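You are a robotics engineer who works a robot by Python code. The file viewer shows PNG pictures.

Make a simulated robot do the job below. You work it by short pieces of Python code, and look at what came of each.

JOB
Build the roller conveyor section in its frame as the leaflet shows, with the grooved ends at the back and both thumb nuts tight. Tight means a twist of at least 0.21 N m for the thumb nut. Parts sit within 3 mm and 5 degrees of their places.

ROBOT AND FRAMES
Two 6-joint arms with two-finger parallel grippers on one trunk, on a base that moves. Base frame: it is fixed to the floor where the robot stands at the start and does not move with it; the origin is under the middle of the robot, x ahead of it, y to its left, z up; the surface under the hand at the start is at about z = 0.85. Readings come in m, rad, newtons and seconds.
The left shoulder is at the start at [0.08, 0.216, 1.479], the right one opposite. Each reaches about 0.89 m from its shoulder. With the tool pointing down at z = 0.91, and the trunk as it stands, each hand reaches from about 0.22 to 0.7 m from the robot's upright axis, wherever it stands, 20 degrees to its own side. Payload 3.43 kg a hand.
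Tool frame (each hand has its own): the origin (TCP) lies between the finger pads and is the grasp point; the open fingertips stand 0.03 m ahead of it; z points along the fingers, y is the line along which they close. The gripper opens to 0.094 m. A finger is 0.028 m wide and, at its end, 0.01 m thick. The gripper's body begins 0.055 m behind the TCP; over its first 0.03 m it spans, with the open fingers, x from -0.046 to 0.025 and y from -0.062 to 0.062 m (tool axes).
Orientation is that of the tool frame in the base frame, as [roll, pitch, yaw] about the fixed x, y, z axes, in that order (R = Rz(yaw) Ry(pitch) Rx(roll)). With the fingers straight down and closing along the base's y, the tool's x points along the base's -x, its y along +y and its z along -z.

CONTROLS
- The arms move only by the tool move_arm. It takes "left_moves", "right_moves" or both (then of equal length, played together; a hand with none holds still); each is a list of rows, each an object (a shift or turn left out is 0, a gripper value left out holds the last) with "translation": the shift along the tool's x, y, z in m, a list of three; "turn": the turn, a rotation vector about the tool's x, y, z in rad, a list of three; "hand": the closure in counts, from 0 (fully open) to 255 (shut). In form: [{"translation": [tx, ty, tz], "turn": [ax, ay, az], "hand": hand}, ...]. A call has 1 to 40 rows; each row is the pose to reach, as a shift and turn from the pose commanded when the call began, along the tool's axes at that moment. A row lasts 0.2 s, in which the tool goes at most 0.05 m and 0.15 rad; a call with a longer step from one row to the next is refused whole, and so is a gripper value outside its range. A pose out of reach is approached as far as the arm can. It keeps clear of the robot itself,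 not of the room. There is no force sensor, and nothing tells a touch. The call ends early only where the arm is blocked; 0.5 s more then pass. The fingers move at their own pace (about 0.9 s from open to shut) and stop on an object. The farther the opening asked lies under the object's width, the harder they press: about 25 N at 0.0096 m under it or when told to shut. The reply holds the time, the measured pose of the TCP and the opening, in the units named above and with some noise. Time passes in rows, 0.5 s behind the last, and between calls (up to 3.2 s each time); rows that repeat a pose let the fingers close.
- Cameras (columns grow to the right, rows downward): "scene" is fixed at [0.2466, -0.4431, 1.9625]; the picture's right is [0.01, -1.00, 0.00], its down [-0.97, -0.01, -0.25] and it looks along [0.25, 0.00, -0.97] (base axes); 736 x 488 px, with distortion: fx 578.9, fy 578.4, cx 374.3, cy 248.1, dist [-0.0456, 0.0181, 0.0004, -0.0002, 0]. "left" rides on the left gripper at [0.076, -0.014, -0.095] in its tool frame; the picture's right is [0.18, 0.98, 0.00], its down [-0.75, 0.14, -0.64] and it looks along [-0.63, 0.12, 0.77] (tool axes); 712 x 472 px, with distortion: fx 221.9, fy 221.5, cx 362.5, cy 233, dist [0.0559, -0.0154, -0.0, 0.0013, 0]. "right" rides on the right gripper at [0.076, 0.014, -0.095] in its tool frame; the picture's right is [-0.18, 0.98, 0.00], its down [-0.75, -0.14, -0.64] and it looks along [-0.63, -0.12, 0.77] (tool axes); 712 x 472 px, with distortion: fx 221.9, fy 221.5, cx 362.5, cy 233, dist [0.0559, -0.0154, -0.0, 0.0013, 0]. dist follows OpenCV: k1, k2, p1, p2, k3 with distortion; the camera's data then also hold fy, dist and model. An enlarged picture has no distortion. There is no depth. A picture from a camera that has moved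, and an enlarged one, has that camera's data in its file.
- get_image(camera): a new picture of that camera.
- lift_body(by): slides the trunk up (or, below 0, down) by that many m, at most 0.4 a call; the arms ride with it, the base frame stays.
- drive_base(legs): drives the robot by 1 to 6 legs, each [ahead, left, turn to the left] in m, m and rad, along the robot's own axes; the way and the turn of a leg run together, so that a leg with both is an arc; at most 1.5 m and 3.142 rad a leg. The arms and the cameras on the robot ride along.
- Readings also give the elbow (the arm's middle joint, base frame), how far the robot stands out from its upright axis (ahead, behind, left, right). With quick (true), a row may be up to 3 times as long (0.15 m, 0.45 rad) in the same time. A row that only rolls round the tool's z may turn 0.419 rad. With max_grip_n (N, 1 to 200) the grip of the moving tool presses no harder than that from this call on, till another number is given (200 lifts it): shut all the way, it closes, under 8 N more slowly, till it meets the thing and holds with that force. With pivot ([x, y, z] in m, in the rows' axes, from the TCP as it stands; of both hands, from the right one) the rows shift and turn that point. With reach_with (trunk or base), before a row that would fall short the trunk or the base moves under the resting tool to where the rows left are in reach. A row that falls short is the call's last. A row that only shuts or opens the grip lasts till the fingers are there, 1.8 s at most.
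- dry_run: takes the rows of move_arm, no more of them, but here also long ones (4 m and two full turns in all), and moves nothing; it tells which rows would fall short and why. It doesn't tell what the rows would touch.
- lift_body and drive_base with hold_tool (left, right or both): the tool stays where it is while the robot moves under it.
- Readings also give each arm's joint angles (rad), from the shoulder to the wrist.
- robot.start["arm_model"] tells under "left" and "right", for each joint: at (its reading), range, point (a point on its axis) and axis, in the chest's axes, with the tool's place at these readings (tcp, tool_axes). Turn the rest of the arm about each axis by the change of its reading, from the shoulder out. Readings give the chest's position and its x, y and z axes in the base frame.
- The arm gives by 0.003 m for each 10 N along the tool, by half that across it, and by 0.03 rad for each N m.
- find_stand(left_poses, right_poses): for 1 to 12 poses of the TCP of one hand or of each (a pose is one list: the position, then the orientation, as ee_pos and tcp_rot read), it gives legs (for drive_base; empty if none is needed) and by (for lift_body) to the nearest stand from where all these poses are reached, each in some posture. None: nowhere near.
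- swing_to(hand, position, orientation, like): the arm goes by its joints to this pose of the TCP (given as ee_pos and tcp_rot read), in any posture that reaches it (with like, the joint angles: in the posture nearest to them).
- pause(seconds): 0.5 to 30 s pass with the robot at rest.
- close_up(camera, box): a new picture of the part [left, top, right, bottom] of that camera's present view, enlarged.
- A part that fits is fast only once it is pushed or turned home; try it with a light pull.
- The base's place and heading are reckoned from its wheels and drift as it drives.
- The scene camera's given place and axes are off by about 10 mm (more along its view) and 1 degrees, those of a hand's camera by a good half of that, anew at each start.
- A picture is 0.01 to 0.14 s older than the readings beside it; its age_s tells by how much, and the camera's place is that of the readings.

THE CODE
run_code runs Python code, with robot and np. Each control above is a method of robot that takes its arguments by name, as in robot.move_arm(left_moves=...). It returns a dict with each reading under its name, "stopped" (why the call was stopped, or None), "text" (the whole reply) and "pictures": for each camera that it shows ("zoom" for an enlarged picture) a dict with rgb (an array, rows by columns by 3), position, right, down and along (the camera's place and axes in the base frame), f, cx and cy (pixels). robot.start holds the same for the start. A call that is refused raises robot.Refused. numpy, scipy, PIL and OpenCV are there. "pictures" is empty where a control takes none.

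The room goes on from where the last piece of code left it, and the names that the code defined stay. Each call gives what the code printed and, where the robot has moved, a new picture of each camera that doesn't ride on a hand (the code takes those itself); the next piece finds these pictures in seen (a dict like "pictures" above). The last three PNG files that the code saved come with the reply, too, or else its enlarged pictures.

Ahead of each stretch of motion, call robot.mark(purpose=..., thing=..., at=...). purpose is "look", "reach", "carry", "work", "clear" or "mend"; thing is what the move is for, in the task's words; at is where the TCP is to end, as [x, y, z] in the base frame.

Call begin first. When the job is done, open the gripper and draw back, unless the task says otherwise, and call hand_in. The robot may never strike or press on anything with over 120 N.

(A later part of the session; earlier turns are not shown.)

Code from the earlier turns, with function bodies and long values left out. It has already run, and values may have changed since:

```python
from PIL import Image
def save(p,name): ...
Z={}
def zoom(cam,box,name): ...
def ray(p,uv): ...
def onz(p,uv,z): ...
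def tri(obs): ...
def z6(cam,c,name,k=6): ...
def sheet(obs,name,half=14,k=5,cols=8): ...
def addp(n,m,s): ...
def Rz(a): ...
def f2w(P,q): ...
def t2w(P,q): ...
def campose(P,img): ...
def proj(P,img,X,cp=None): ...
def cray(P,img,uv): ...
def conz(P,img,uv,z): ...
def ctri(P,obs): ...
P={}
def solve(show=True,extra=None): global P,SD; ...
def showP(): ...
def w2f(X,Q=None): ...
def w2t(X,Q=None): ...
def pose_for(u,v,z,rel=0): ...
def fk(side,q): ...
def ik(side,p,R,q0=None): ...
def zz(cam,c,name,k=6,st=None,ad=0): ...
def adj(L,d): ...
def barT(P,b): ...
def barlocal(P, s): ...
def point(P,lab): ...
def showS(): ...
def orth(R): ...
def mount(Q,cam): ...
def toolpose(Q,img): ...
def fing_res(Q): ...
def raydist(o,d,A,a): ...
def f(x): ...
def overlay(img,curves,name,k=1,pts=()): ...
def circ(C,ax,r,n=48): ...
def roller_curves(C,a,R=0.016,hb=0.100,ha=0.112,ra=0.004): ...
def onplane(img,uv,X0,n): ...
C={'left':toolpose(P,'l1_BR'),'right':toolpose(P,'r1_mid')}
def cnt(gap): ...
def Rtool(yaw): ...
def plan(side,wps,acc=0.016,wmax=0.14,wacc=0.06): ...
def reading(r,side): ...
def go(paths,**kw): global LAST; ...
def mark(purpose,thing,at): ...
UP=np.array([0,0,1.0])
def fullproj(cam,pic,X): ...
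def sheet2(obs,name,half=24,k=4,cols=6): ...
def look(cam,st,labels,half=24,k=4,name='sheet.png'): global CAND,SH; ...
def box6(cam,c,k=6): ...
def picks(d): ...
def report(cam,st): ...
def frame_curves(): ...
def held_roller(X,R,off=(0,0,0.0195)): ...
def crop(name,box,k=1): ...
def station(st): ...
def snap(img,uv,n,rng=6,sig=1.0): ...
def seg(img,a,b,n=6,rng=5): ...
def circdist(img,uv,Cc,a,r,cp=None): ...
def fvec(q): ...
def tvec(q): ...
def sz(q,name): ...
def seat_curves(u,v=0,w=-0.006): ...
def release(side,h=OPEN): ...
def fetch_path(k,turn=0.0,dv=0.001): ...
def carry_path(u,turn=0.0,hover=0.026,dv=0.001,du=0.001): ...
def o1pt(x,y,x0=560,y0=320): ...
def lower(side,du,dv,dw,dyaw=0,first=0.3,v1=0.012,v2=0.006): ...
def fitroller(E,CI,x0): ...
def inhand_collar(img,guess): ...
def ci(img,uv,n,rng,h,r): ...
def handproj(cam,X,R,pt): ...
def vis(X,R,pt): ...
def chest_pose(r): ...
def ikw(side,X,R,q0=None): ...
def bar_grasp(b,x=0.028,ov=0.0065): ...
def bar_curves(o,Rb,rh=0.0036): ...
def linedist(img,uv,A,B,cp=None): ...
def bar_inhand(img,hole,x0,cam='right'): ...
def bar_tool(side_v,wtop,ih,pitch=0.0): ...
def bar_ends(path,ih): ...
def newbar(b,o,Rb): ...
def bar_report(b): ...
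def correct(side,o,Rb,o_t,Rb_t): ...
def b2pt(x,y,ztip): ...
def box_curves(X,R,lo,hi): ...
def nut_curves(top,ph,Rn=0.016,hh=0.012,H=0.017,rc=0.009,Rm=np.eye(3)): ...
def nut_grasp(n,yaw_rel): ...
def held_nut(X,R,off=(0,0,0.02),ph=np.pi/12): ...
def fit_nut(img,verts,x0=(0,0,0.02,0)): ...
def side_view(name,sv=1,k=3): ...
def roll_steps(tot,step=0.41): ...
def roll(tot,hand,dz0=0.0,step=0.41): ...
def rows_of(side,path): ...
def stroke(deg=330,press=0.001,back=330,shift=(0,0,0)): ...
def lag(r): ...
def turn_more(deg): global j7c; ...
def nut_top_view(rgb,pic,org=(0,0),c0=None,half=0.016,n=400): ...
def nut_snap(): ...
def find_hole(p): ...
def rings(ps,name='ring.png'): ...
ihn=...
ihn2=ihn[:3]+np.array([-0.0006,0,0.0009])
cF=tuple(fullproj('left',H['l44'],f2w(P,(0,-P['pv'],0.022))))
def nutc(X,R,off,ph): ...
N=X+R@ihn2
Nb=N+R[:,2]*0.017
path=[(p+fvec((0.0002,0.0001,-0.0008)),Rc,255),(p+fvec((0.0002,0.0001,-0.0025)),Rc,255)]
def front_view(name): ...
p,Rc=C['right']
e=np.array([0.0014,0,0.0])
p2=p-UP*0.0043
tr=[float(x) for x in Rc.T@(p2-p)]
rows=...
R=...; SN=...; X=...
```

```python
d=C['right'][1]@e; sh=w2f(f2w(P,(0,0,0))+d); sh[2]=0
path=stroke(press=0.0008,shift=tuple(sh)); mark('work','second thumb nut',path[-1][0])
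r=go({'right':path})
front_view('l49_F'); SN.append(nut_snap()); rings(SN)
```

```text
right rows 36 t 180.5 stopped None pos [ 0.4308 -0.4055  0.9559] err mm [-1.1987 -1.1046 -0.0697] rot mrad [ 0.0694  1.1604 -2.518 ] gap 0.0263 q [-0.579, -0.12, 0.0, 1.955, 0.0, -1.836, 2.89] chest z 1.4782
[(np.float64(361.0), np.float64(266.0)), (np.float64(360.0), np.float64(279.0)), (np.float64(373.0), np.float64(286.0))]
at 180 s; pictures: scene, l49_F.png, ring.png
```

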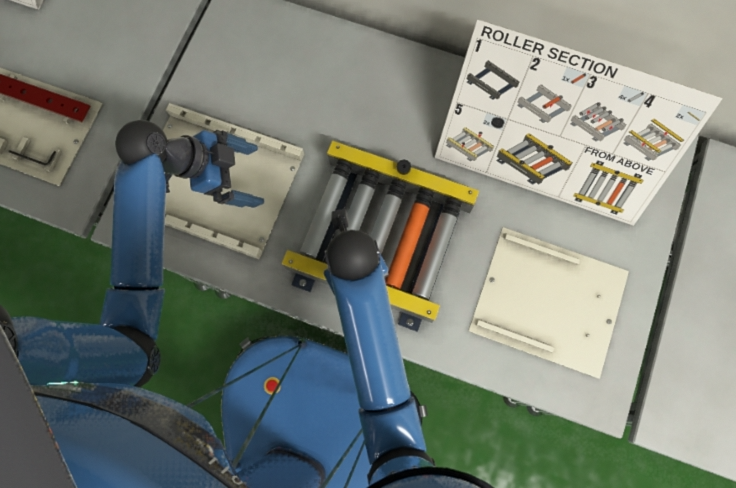

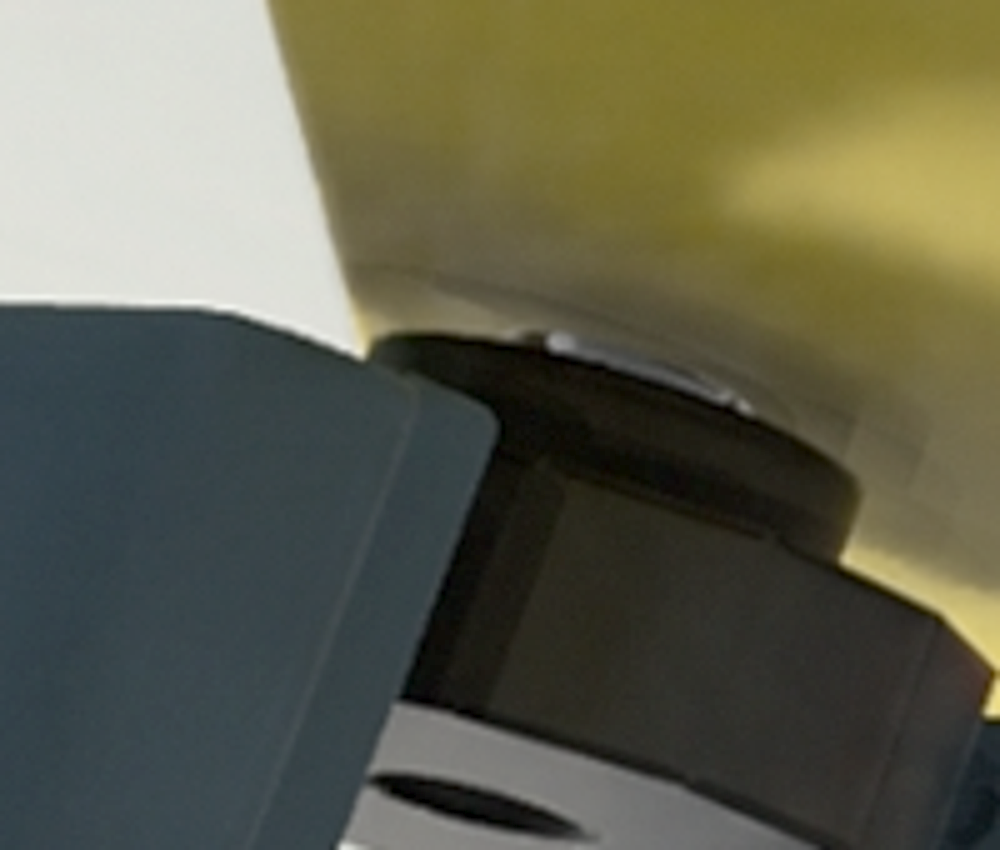

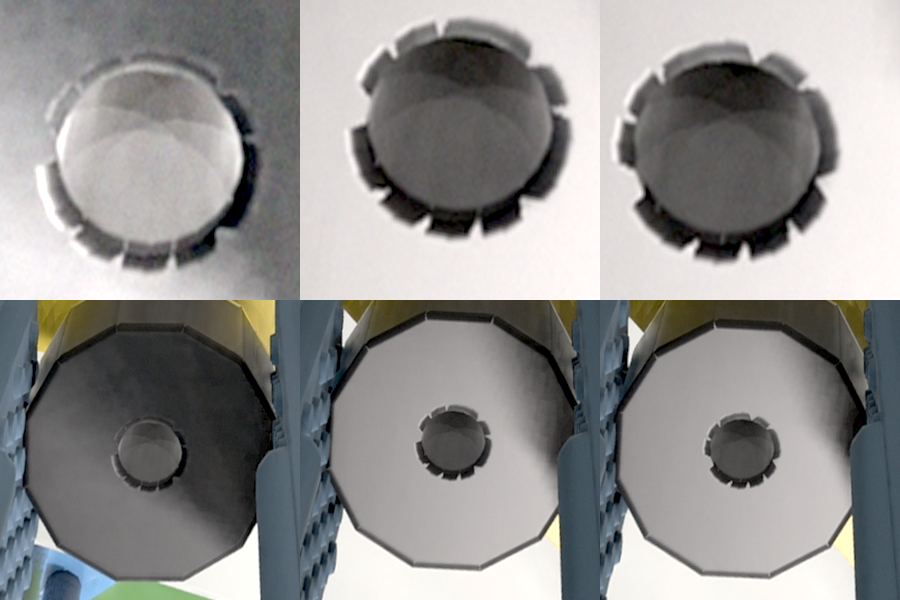

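```python
for i in range(2):
    path=stroke(press=0.0008); mark('work','second thumb nut',path[-1][0])
    r=go({'right':path}); print('lag',lag(r))
    front_view(f'l50_{i}'); SN.append(nut_snap())
    if r['stopped']: break
rings(SN[-3:])
```

```text
right rows 35 t 189.6 stopped None pos [ 0.4304 -0.4079  0.9542] err mm [-1.5987 -3.5046 -0.9697] rot mrad [-2.2381  5.5984  4.4805] gap 0.0268 q [-0.579, -0.119, 0.0, 1.95, 0.0, -1.834, 2.887] chest z 1.4782
lag 4.480475495739705
right rows 35 t 198.5 stopped None pos [ 0.4315 -0.4063  0.9537] err mm [-0.4987 -1.9046 -0.6697] rot mrad [-0.4163  4.2852 -1.5209] gap 0.0253 q [-0.579, -0.12, 0.0, 1.951, 0.002, -1.834, 2.892] chest z 1.4784
lag -1.5209159281977689
[(np.float64(373.0), np.float64(286.0)), (np.float64(358.0), np.float64(289.0)), (np.float64(357.0), np.float64(280.0))]
at 199 s; pictures: scene, l50_0.png, l50_1.png, ring.png
```

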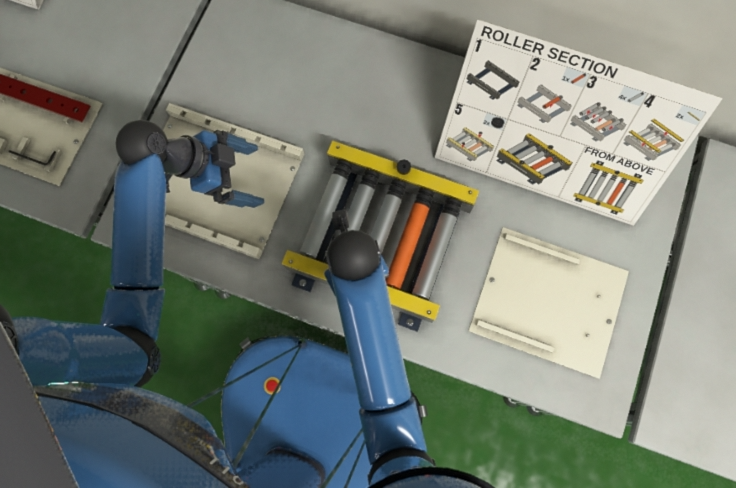

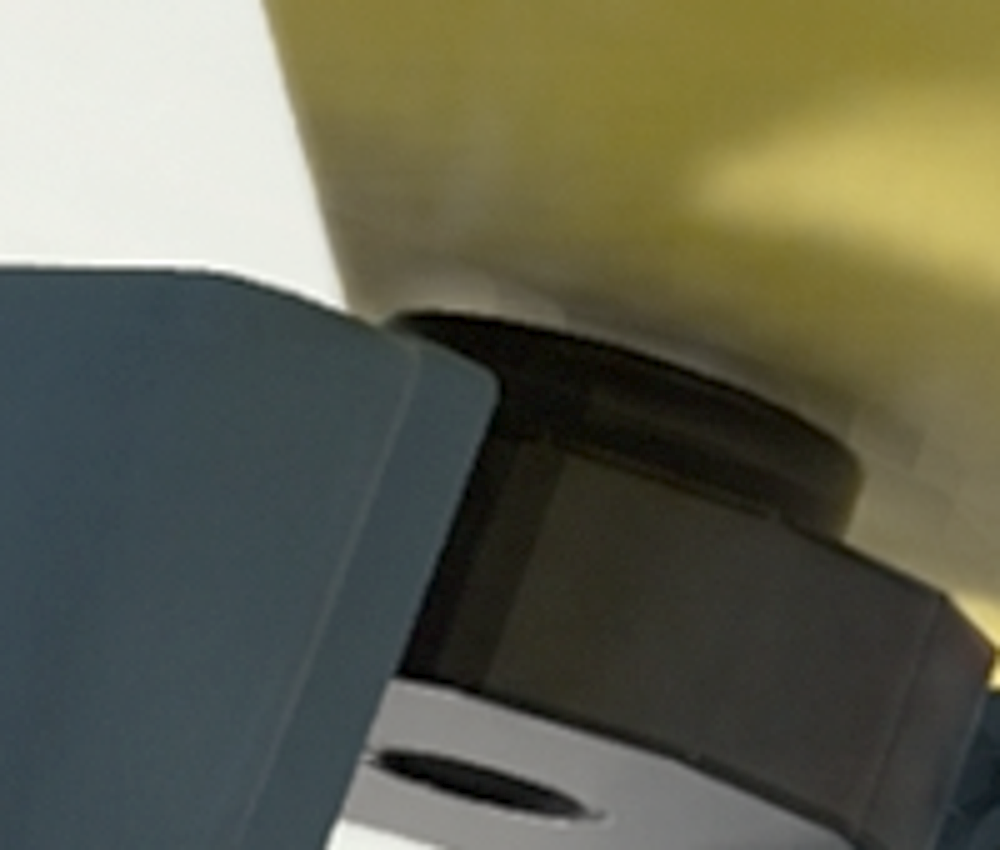

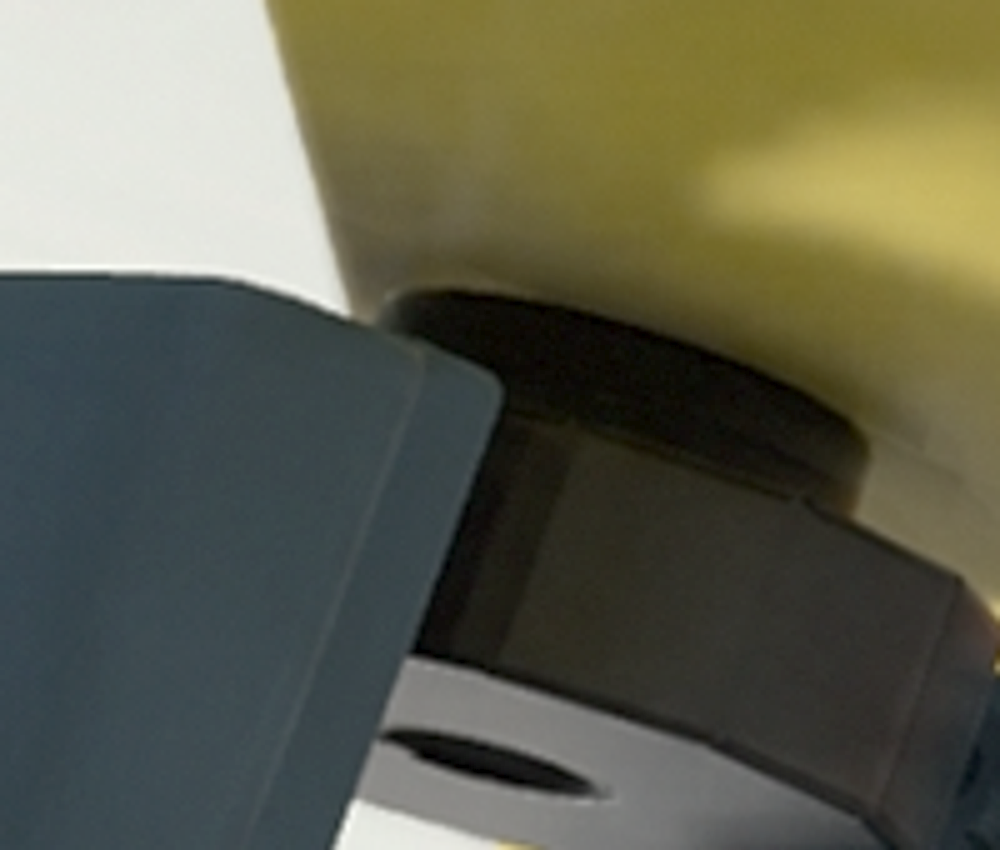

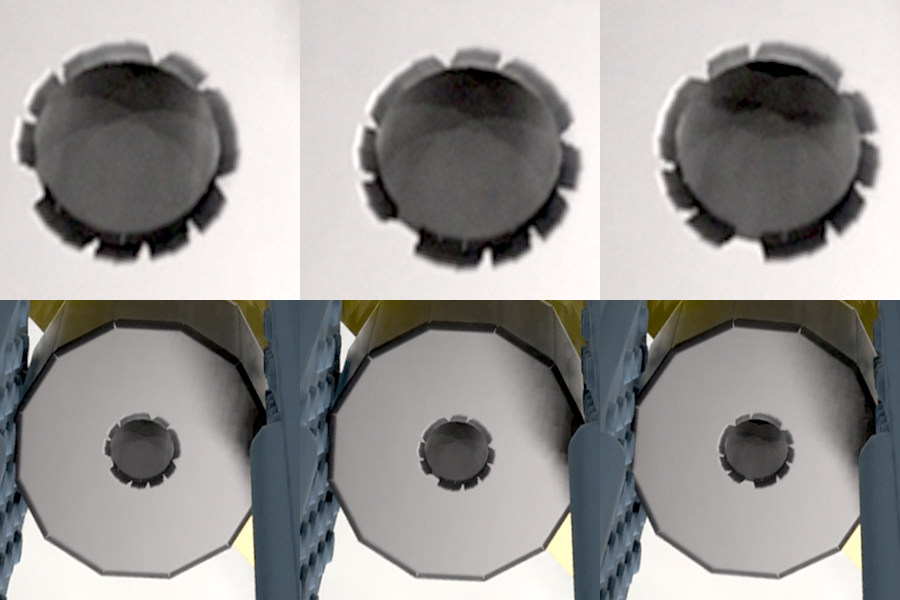

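```python
path=stroke(deg=200,press=0.0005,back=326)
mark('work','second thumb nut',path[-1][0])
r=go({'right':path}); j7c=2.8895+np.radians(200-326)
print('lag',lag(r),'j7 lag',(j7c-r['right_joint angles'][6])*1000)
front_view('l51'); SN.append(nut_snap()); rings(SN[-2:])
```

```text
right rows 28 t 206.0 stopped None pos [ 0.4314 -0.4066  0.9538] err mm [-0.5987 -2.2046 -0.0697] rot mrad [-4.1074 -0.1919  9.3638] gap 0.0254 q [-0.581, -0.12, 0.0, 1.951, -0.003, -1.831, 0.684] chest z 1.4797
lag 9.363803670023936 j7 lag 6.385142487144724
[(np.float64(357.0), np.float64(280.0)), (np.float64(363.0), np.float64(275.0))]
at 206 s; pictures: scene, l51.png, ring.png
```

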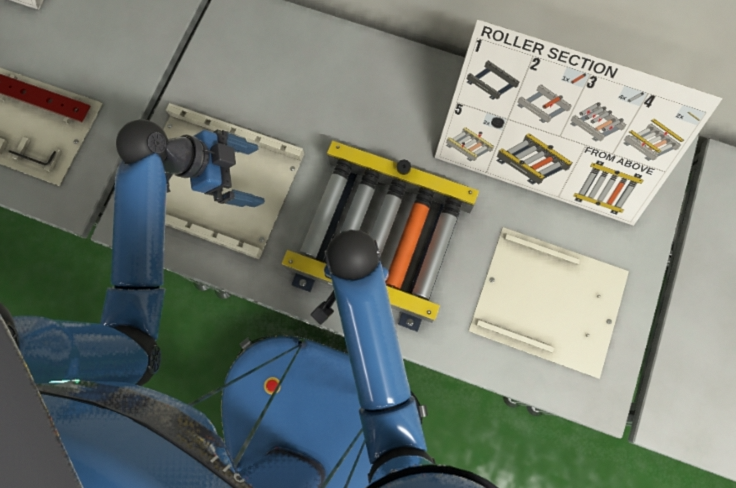

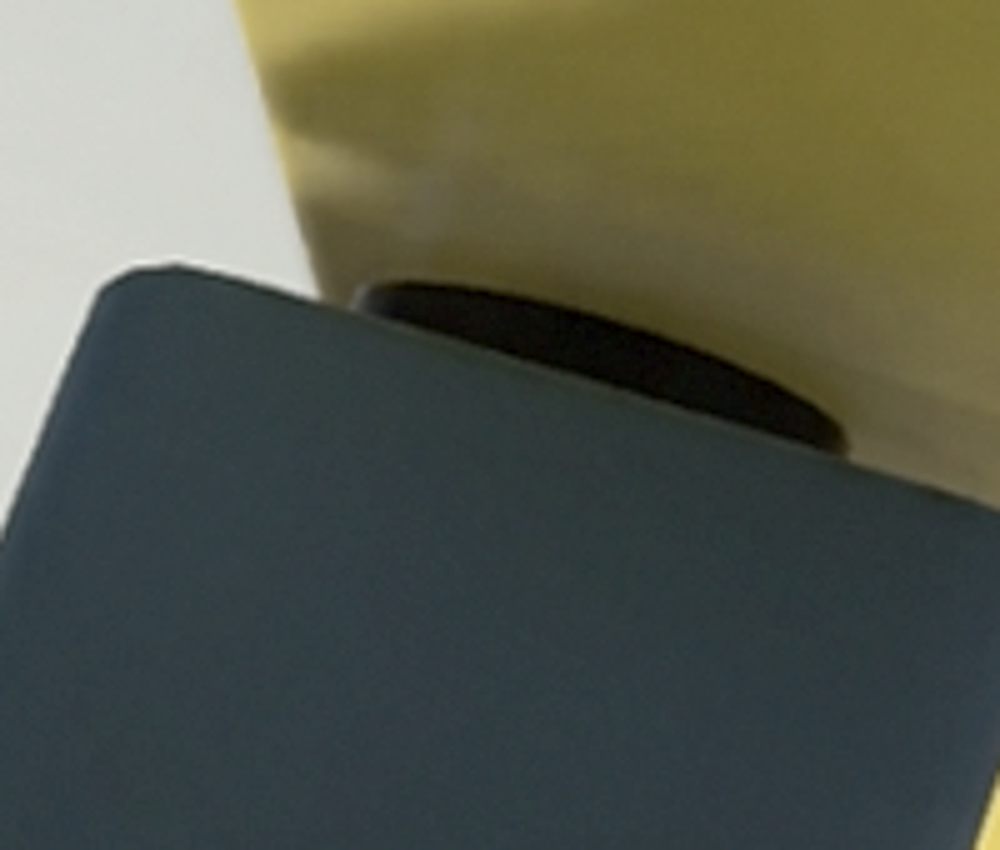

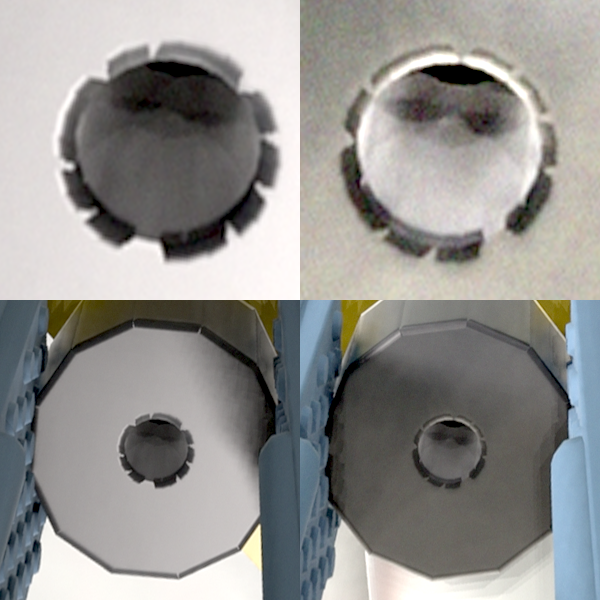

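```python
mark('work','second thumb nut',C['right'][0])
r,jl=turn_more(35); SN.append(nut_snap()); rings(SN[-2:])
```

```text
right rows 3 t 206.9 stopped None pos [ 0.4305 -0.4063  0.9545] err mm [-1.4987 -1.9046  0.6303] rot mrad [-8.2597 -1.5815 17.2222] gap 0.0253 q [-0.586, -0.122, 0.0, 1.953, -0.009, -1.829, 1.29] chest z 1.4774
  lag 17.2 j7 lag 11.3 gap 0.0253
[(np.float64(363.0), np.float64(275.0)), (np.float64(364.0), np.float64(278.0))]
at 207 s; pictures: scene, ring.png
```

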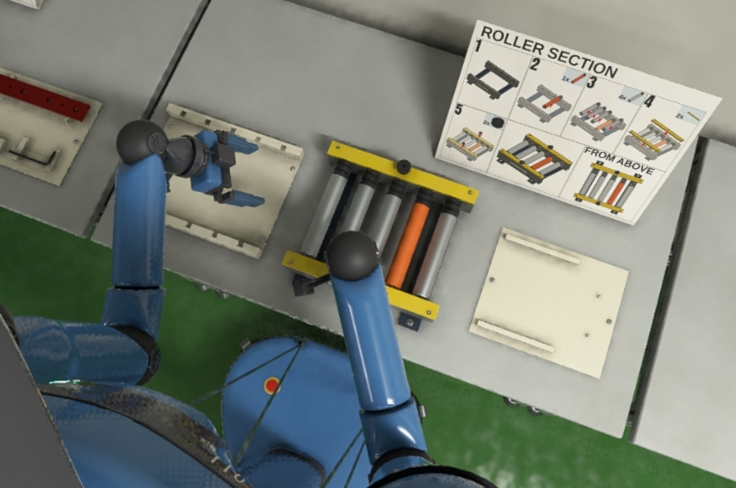

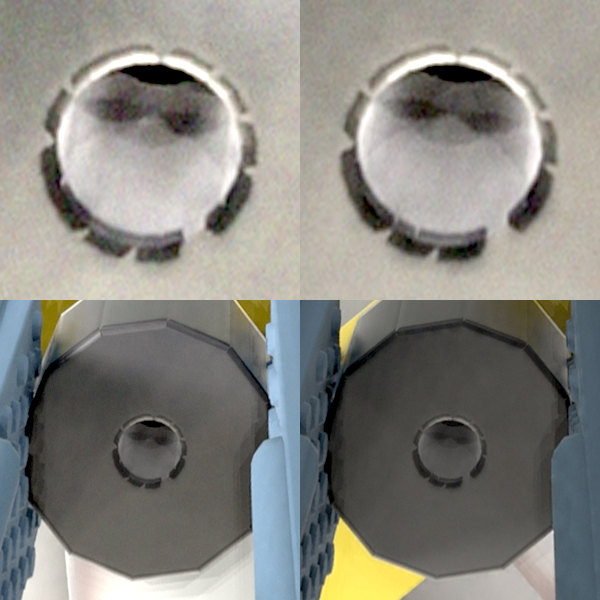

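```python
mark('work','second thumb nut',C['right'][0])
r,jl=turn_more(20); SN.append(nut_snap()); rings(SN[-3:])
```

```text
right rows 2 t 207.6 stopped None pos [ 0.4303 -0.4063  0.9545] err mm [-1.6987 -1.9046  0.6303] rot mrad [-4.8492 -1.3553 19.2999] gap 0.0253 q [-0.585, -0.124, 0.0, 1.953, -0.007, -1.831, 1.635] chest z 1.4774
  lag 19.3 j7 lag 15.3 gap 0.0253
[(np.float64(363.0), np.float64(275.0)), (np.float64(364.0), np.float64(278.0)), (np.float64(364.0), np.float64(277.0))]
at 208 s; pictures: scene, ring.png
```

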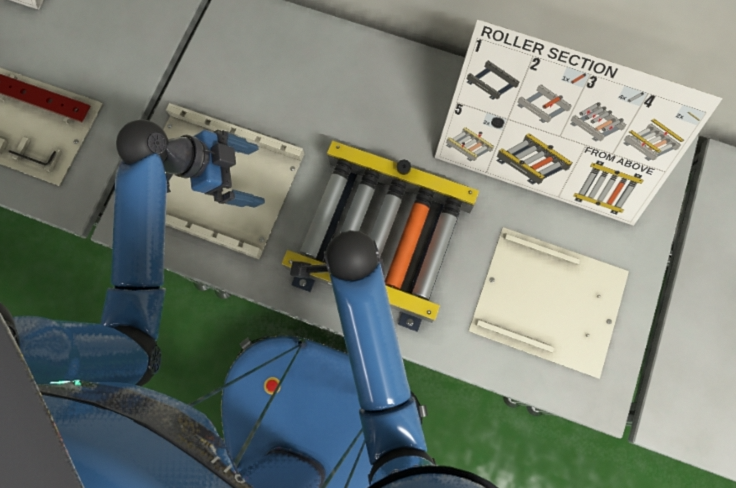

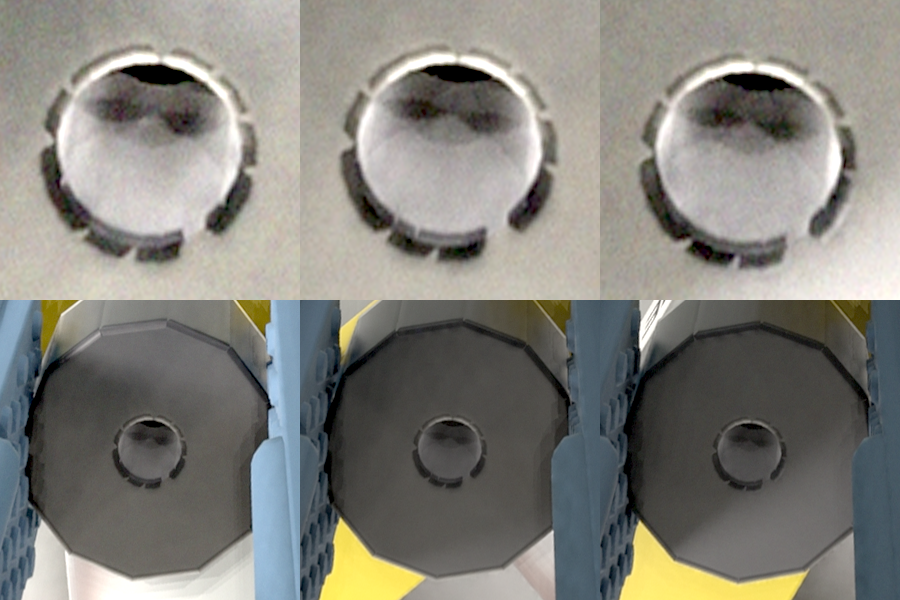

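```python
END=f2w(P,(0.27,-0.10,0.088))
mark('clear','second thumb nut',END)
r=go({'right':release('right',cnt(0.04))}); print('free lag',lag(r),(j7c-r['right_joint angles'][6])*1000)
SN.append(nut_snap()); rings(SN[-2:])
p=C['right'][0]; up=p.copy(); up[2]=P['fz']+0.084
path=plan('right',[dict(p=up,r=0.04,rin=0.018,v=0.025),dict(p=END,hand=0)])
t=robot.dry_run(right_moves=rows_of('right',path))['text']; print(t)
if t.startswith('every row'):
    r=go({'right':path})
    zoom('scene',[265,125,495,345],'final'); zoom('left',[120,60,420,260],'final_l')
```

```text
right rows 1 t 208.5 stopped None pos [ 0.4303 -0.4038  0.9557] err mm [-1.6987  0.5954  1.8303] rot mrad [-5.1781  0.8506  1.2945] gap 0.0404 q [-0.586, -0.122, 0.0, 1.953, -0.005, -1.831, 1.656] chest z 1.4775
free lag 1.2945135048947678 -5.683768915973886
[(np.float64(364.0), np.float64(277.0)), (np.float64(372.0), np.float64(295.0))]
every row is in reach
right rows 10 t 211.4 stopped None pos [ 0.3567 -0.6646  0.9985] err mm [0.1427 1.5205 0.4848] rot mrad [-5.1781  0.8506  1.2945] gap 0.0944 q [0.34, -0.133, 0.0, 2.103, -0.005, -1.967, 0.728] chest z 1.4775
at 211 s; pictures: scene, ring.png, final.png, final_l.png
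```

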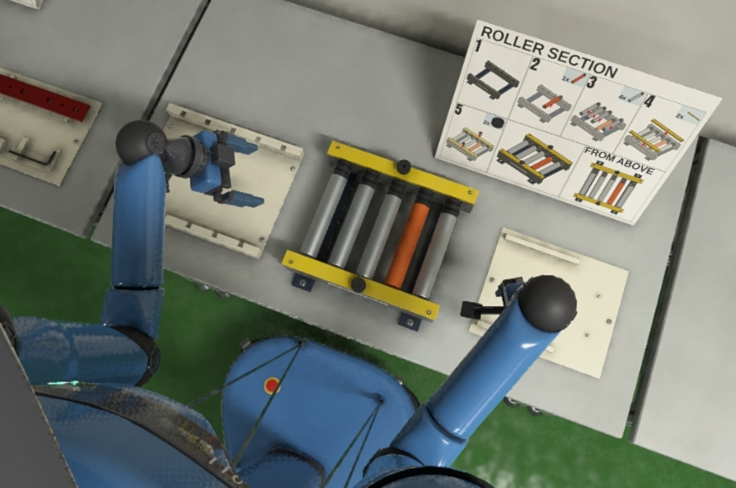

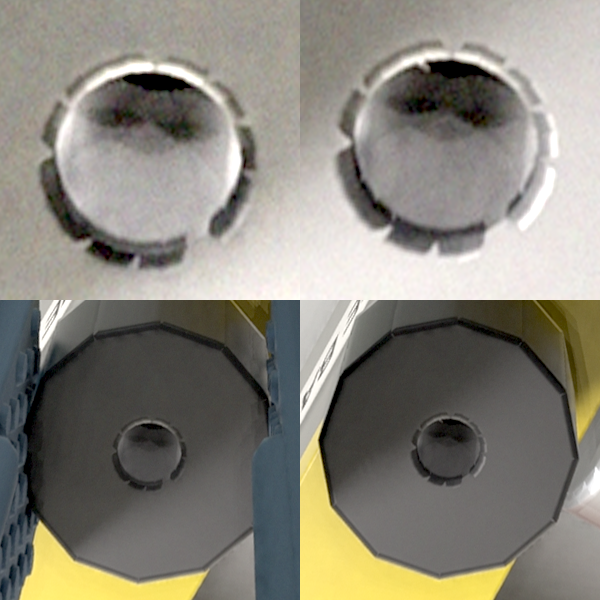

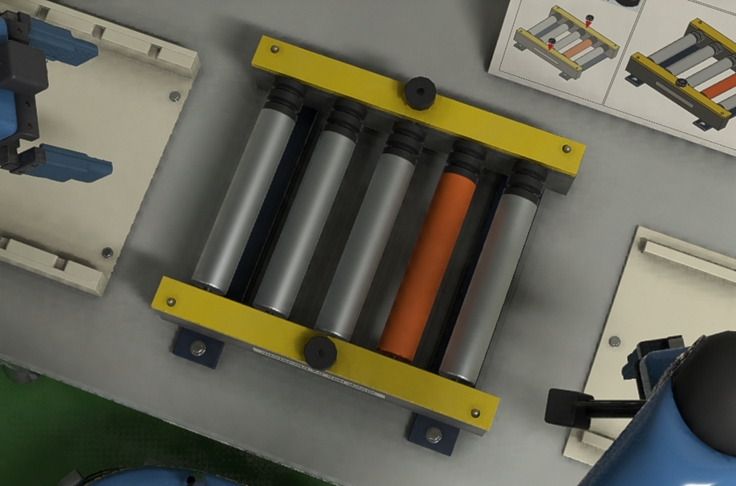

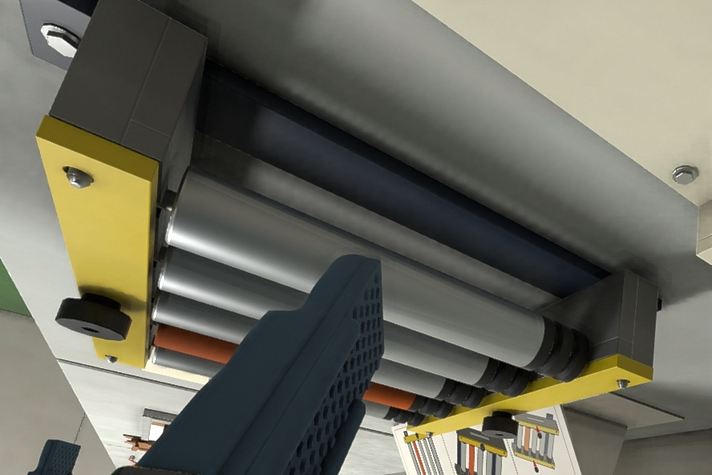

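Request:
hand_in()

```text
Handed in.
```

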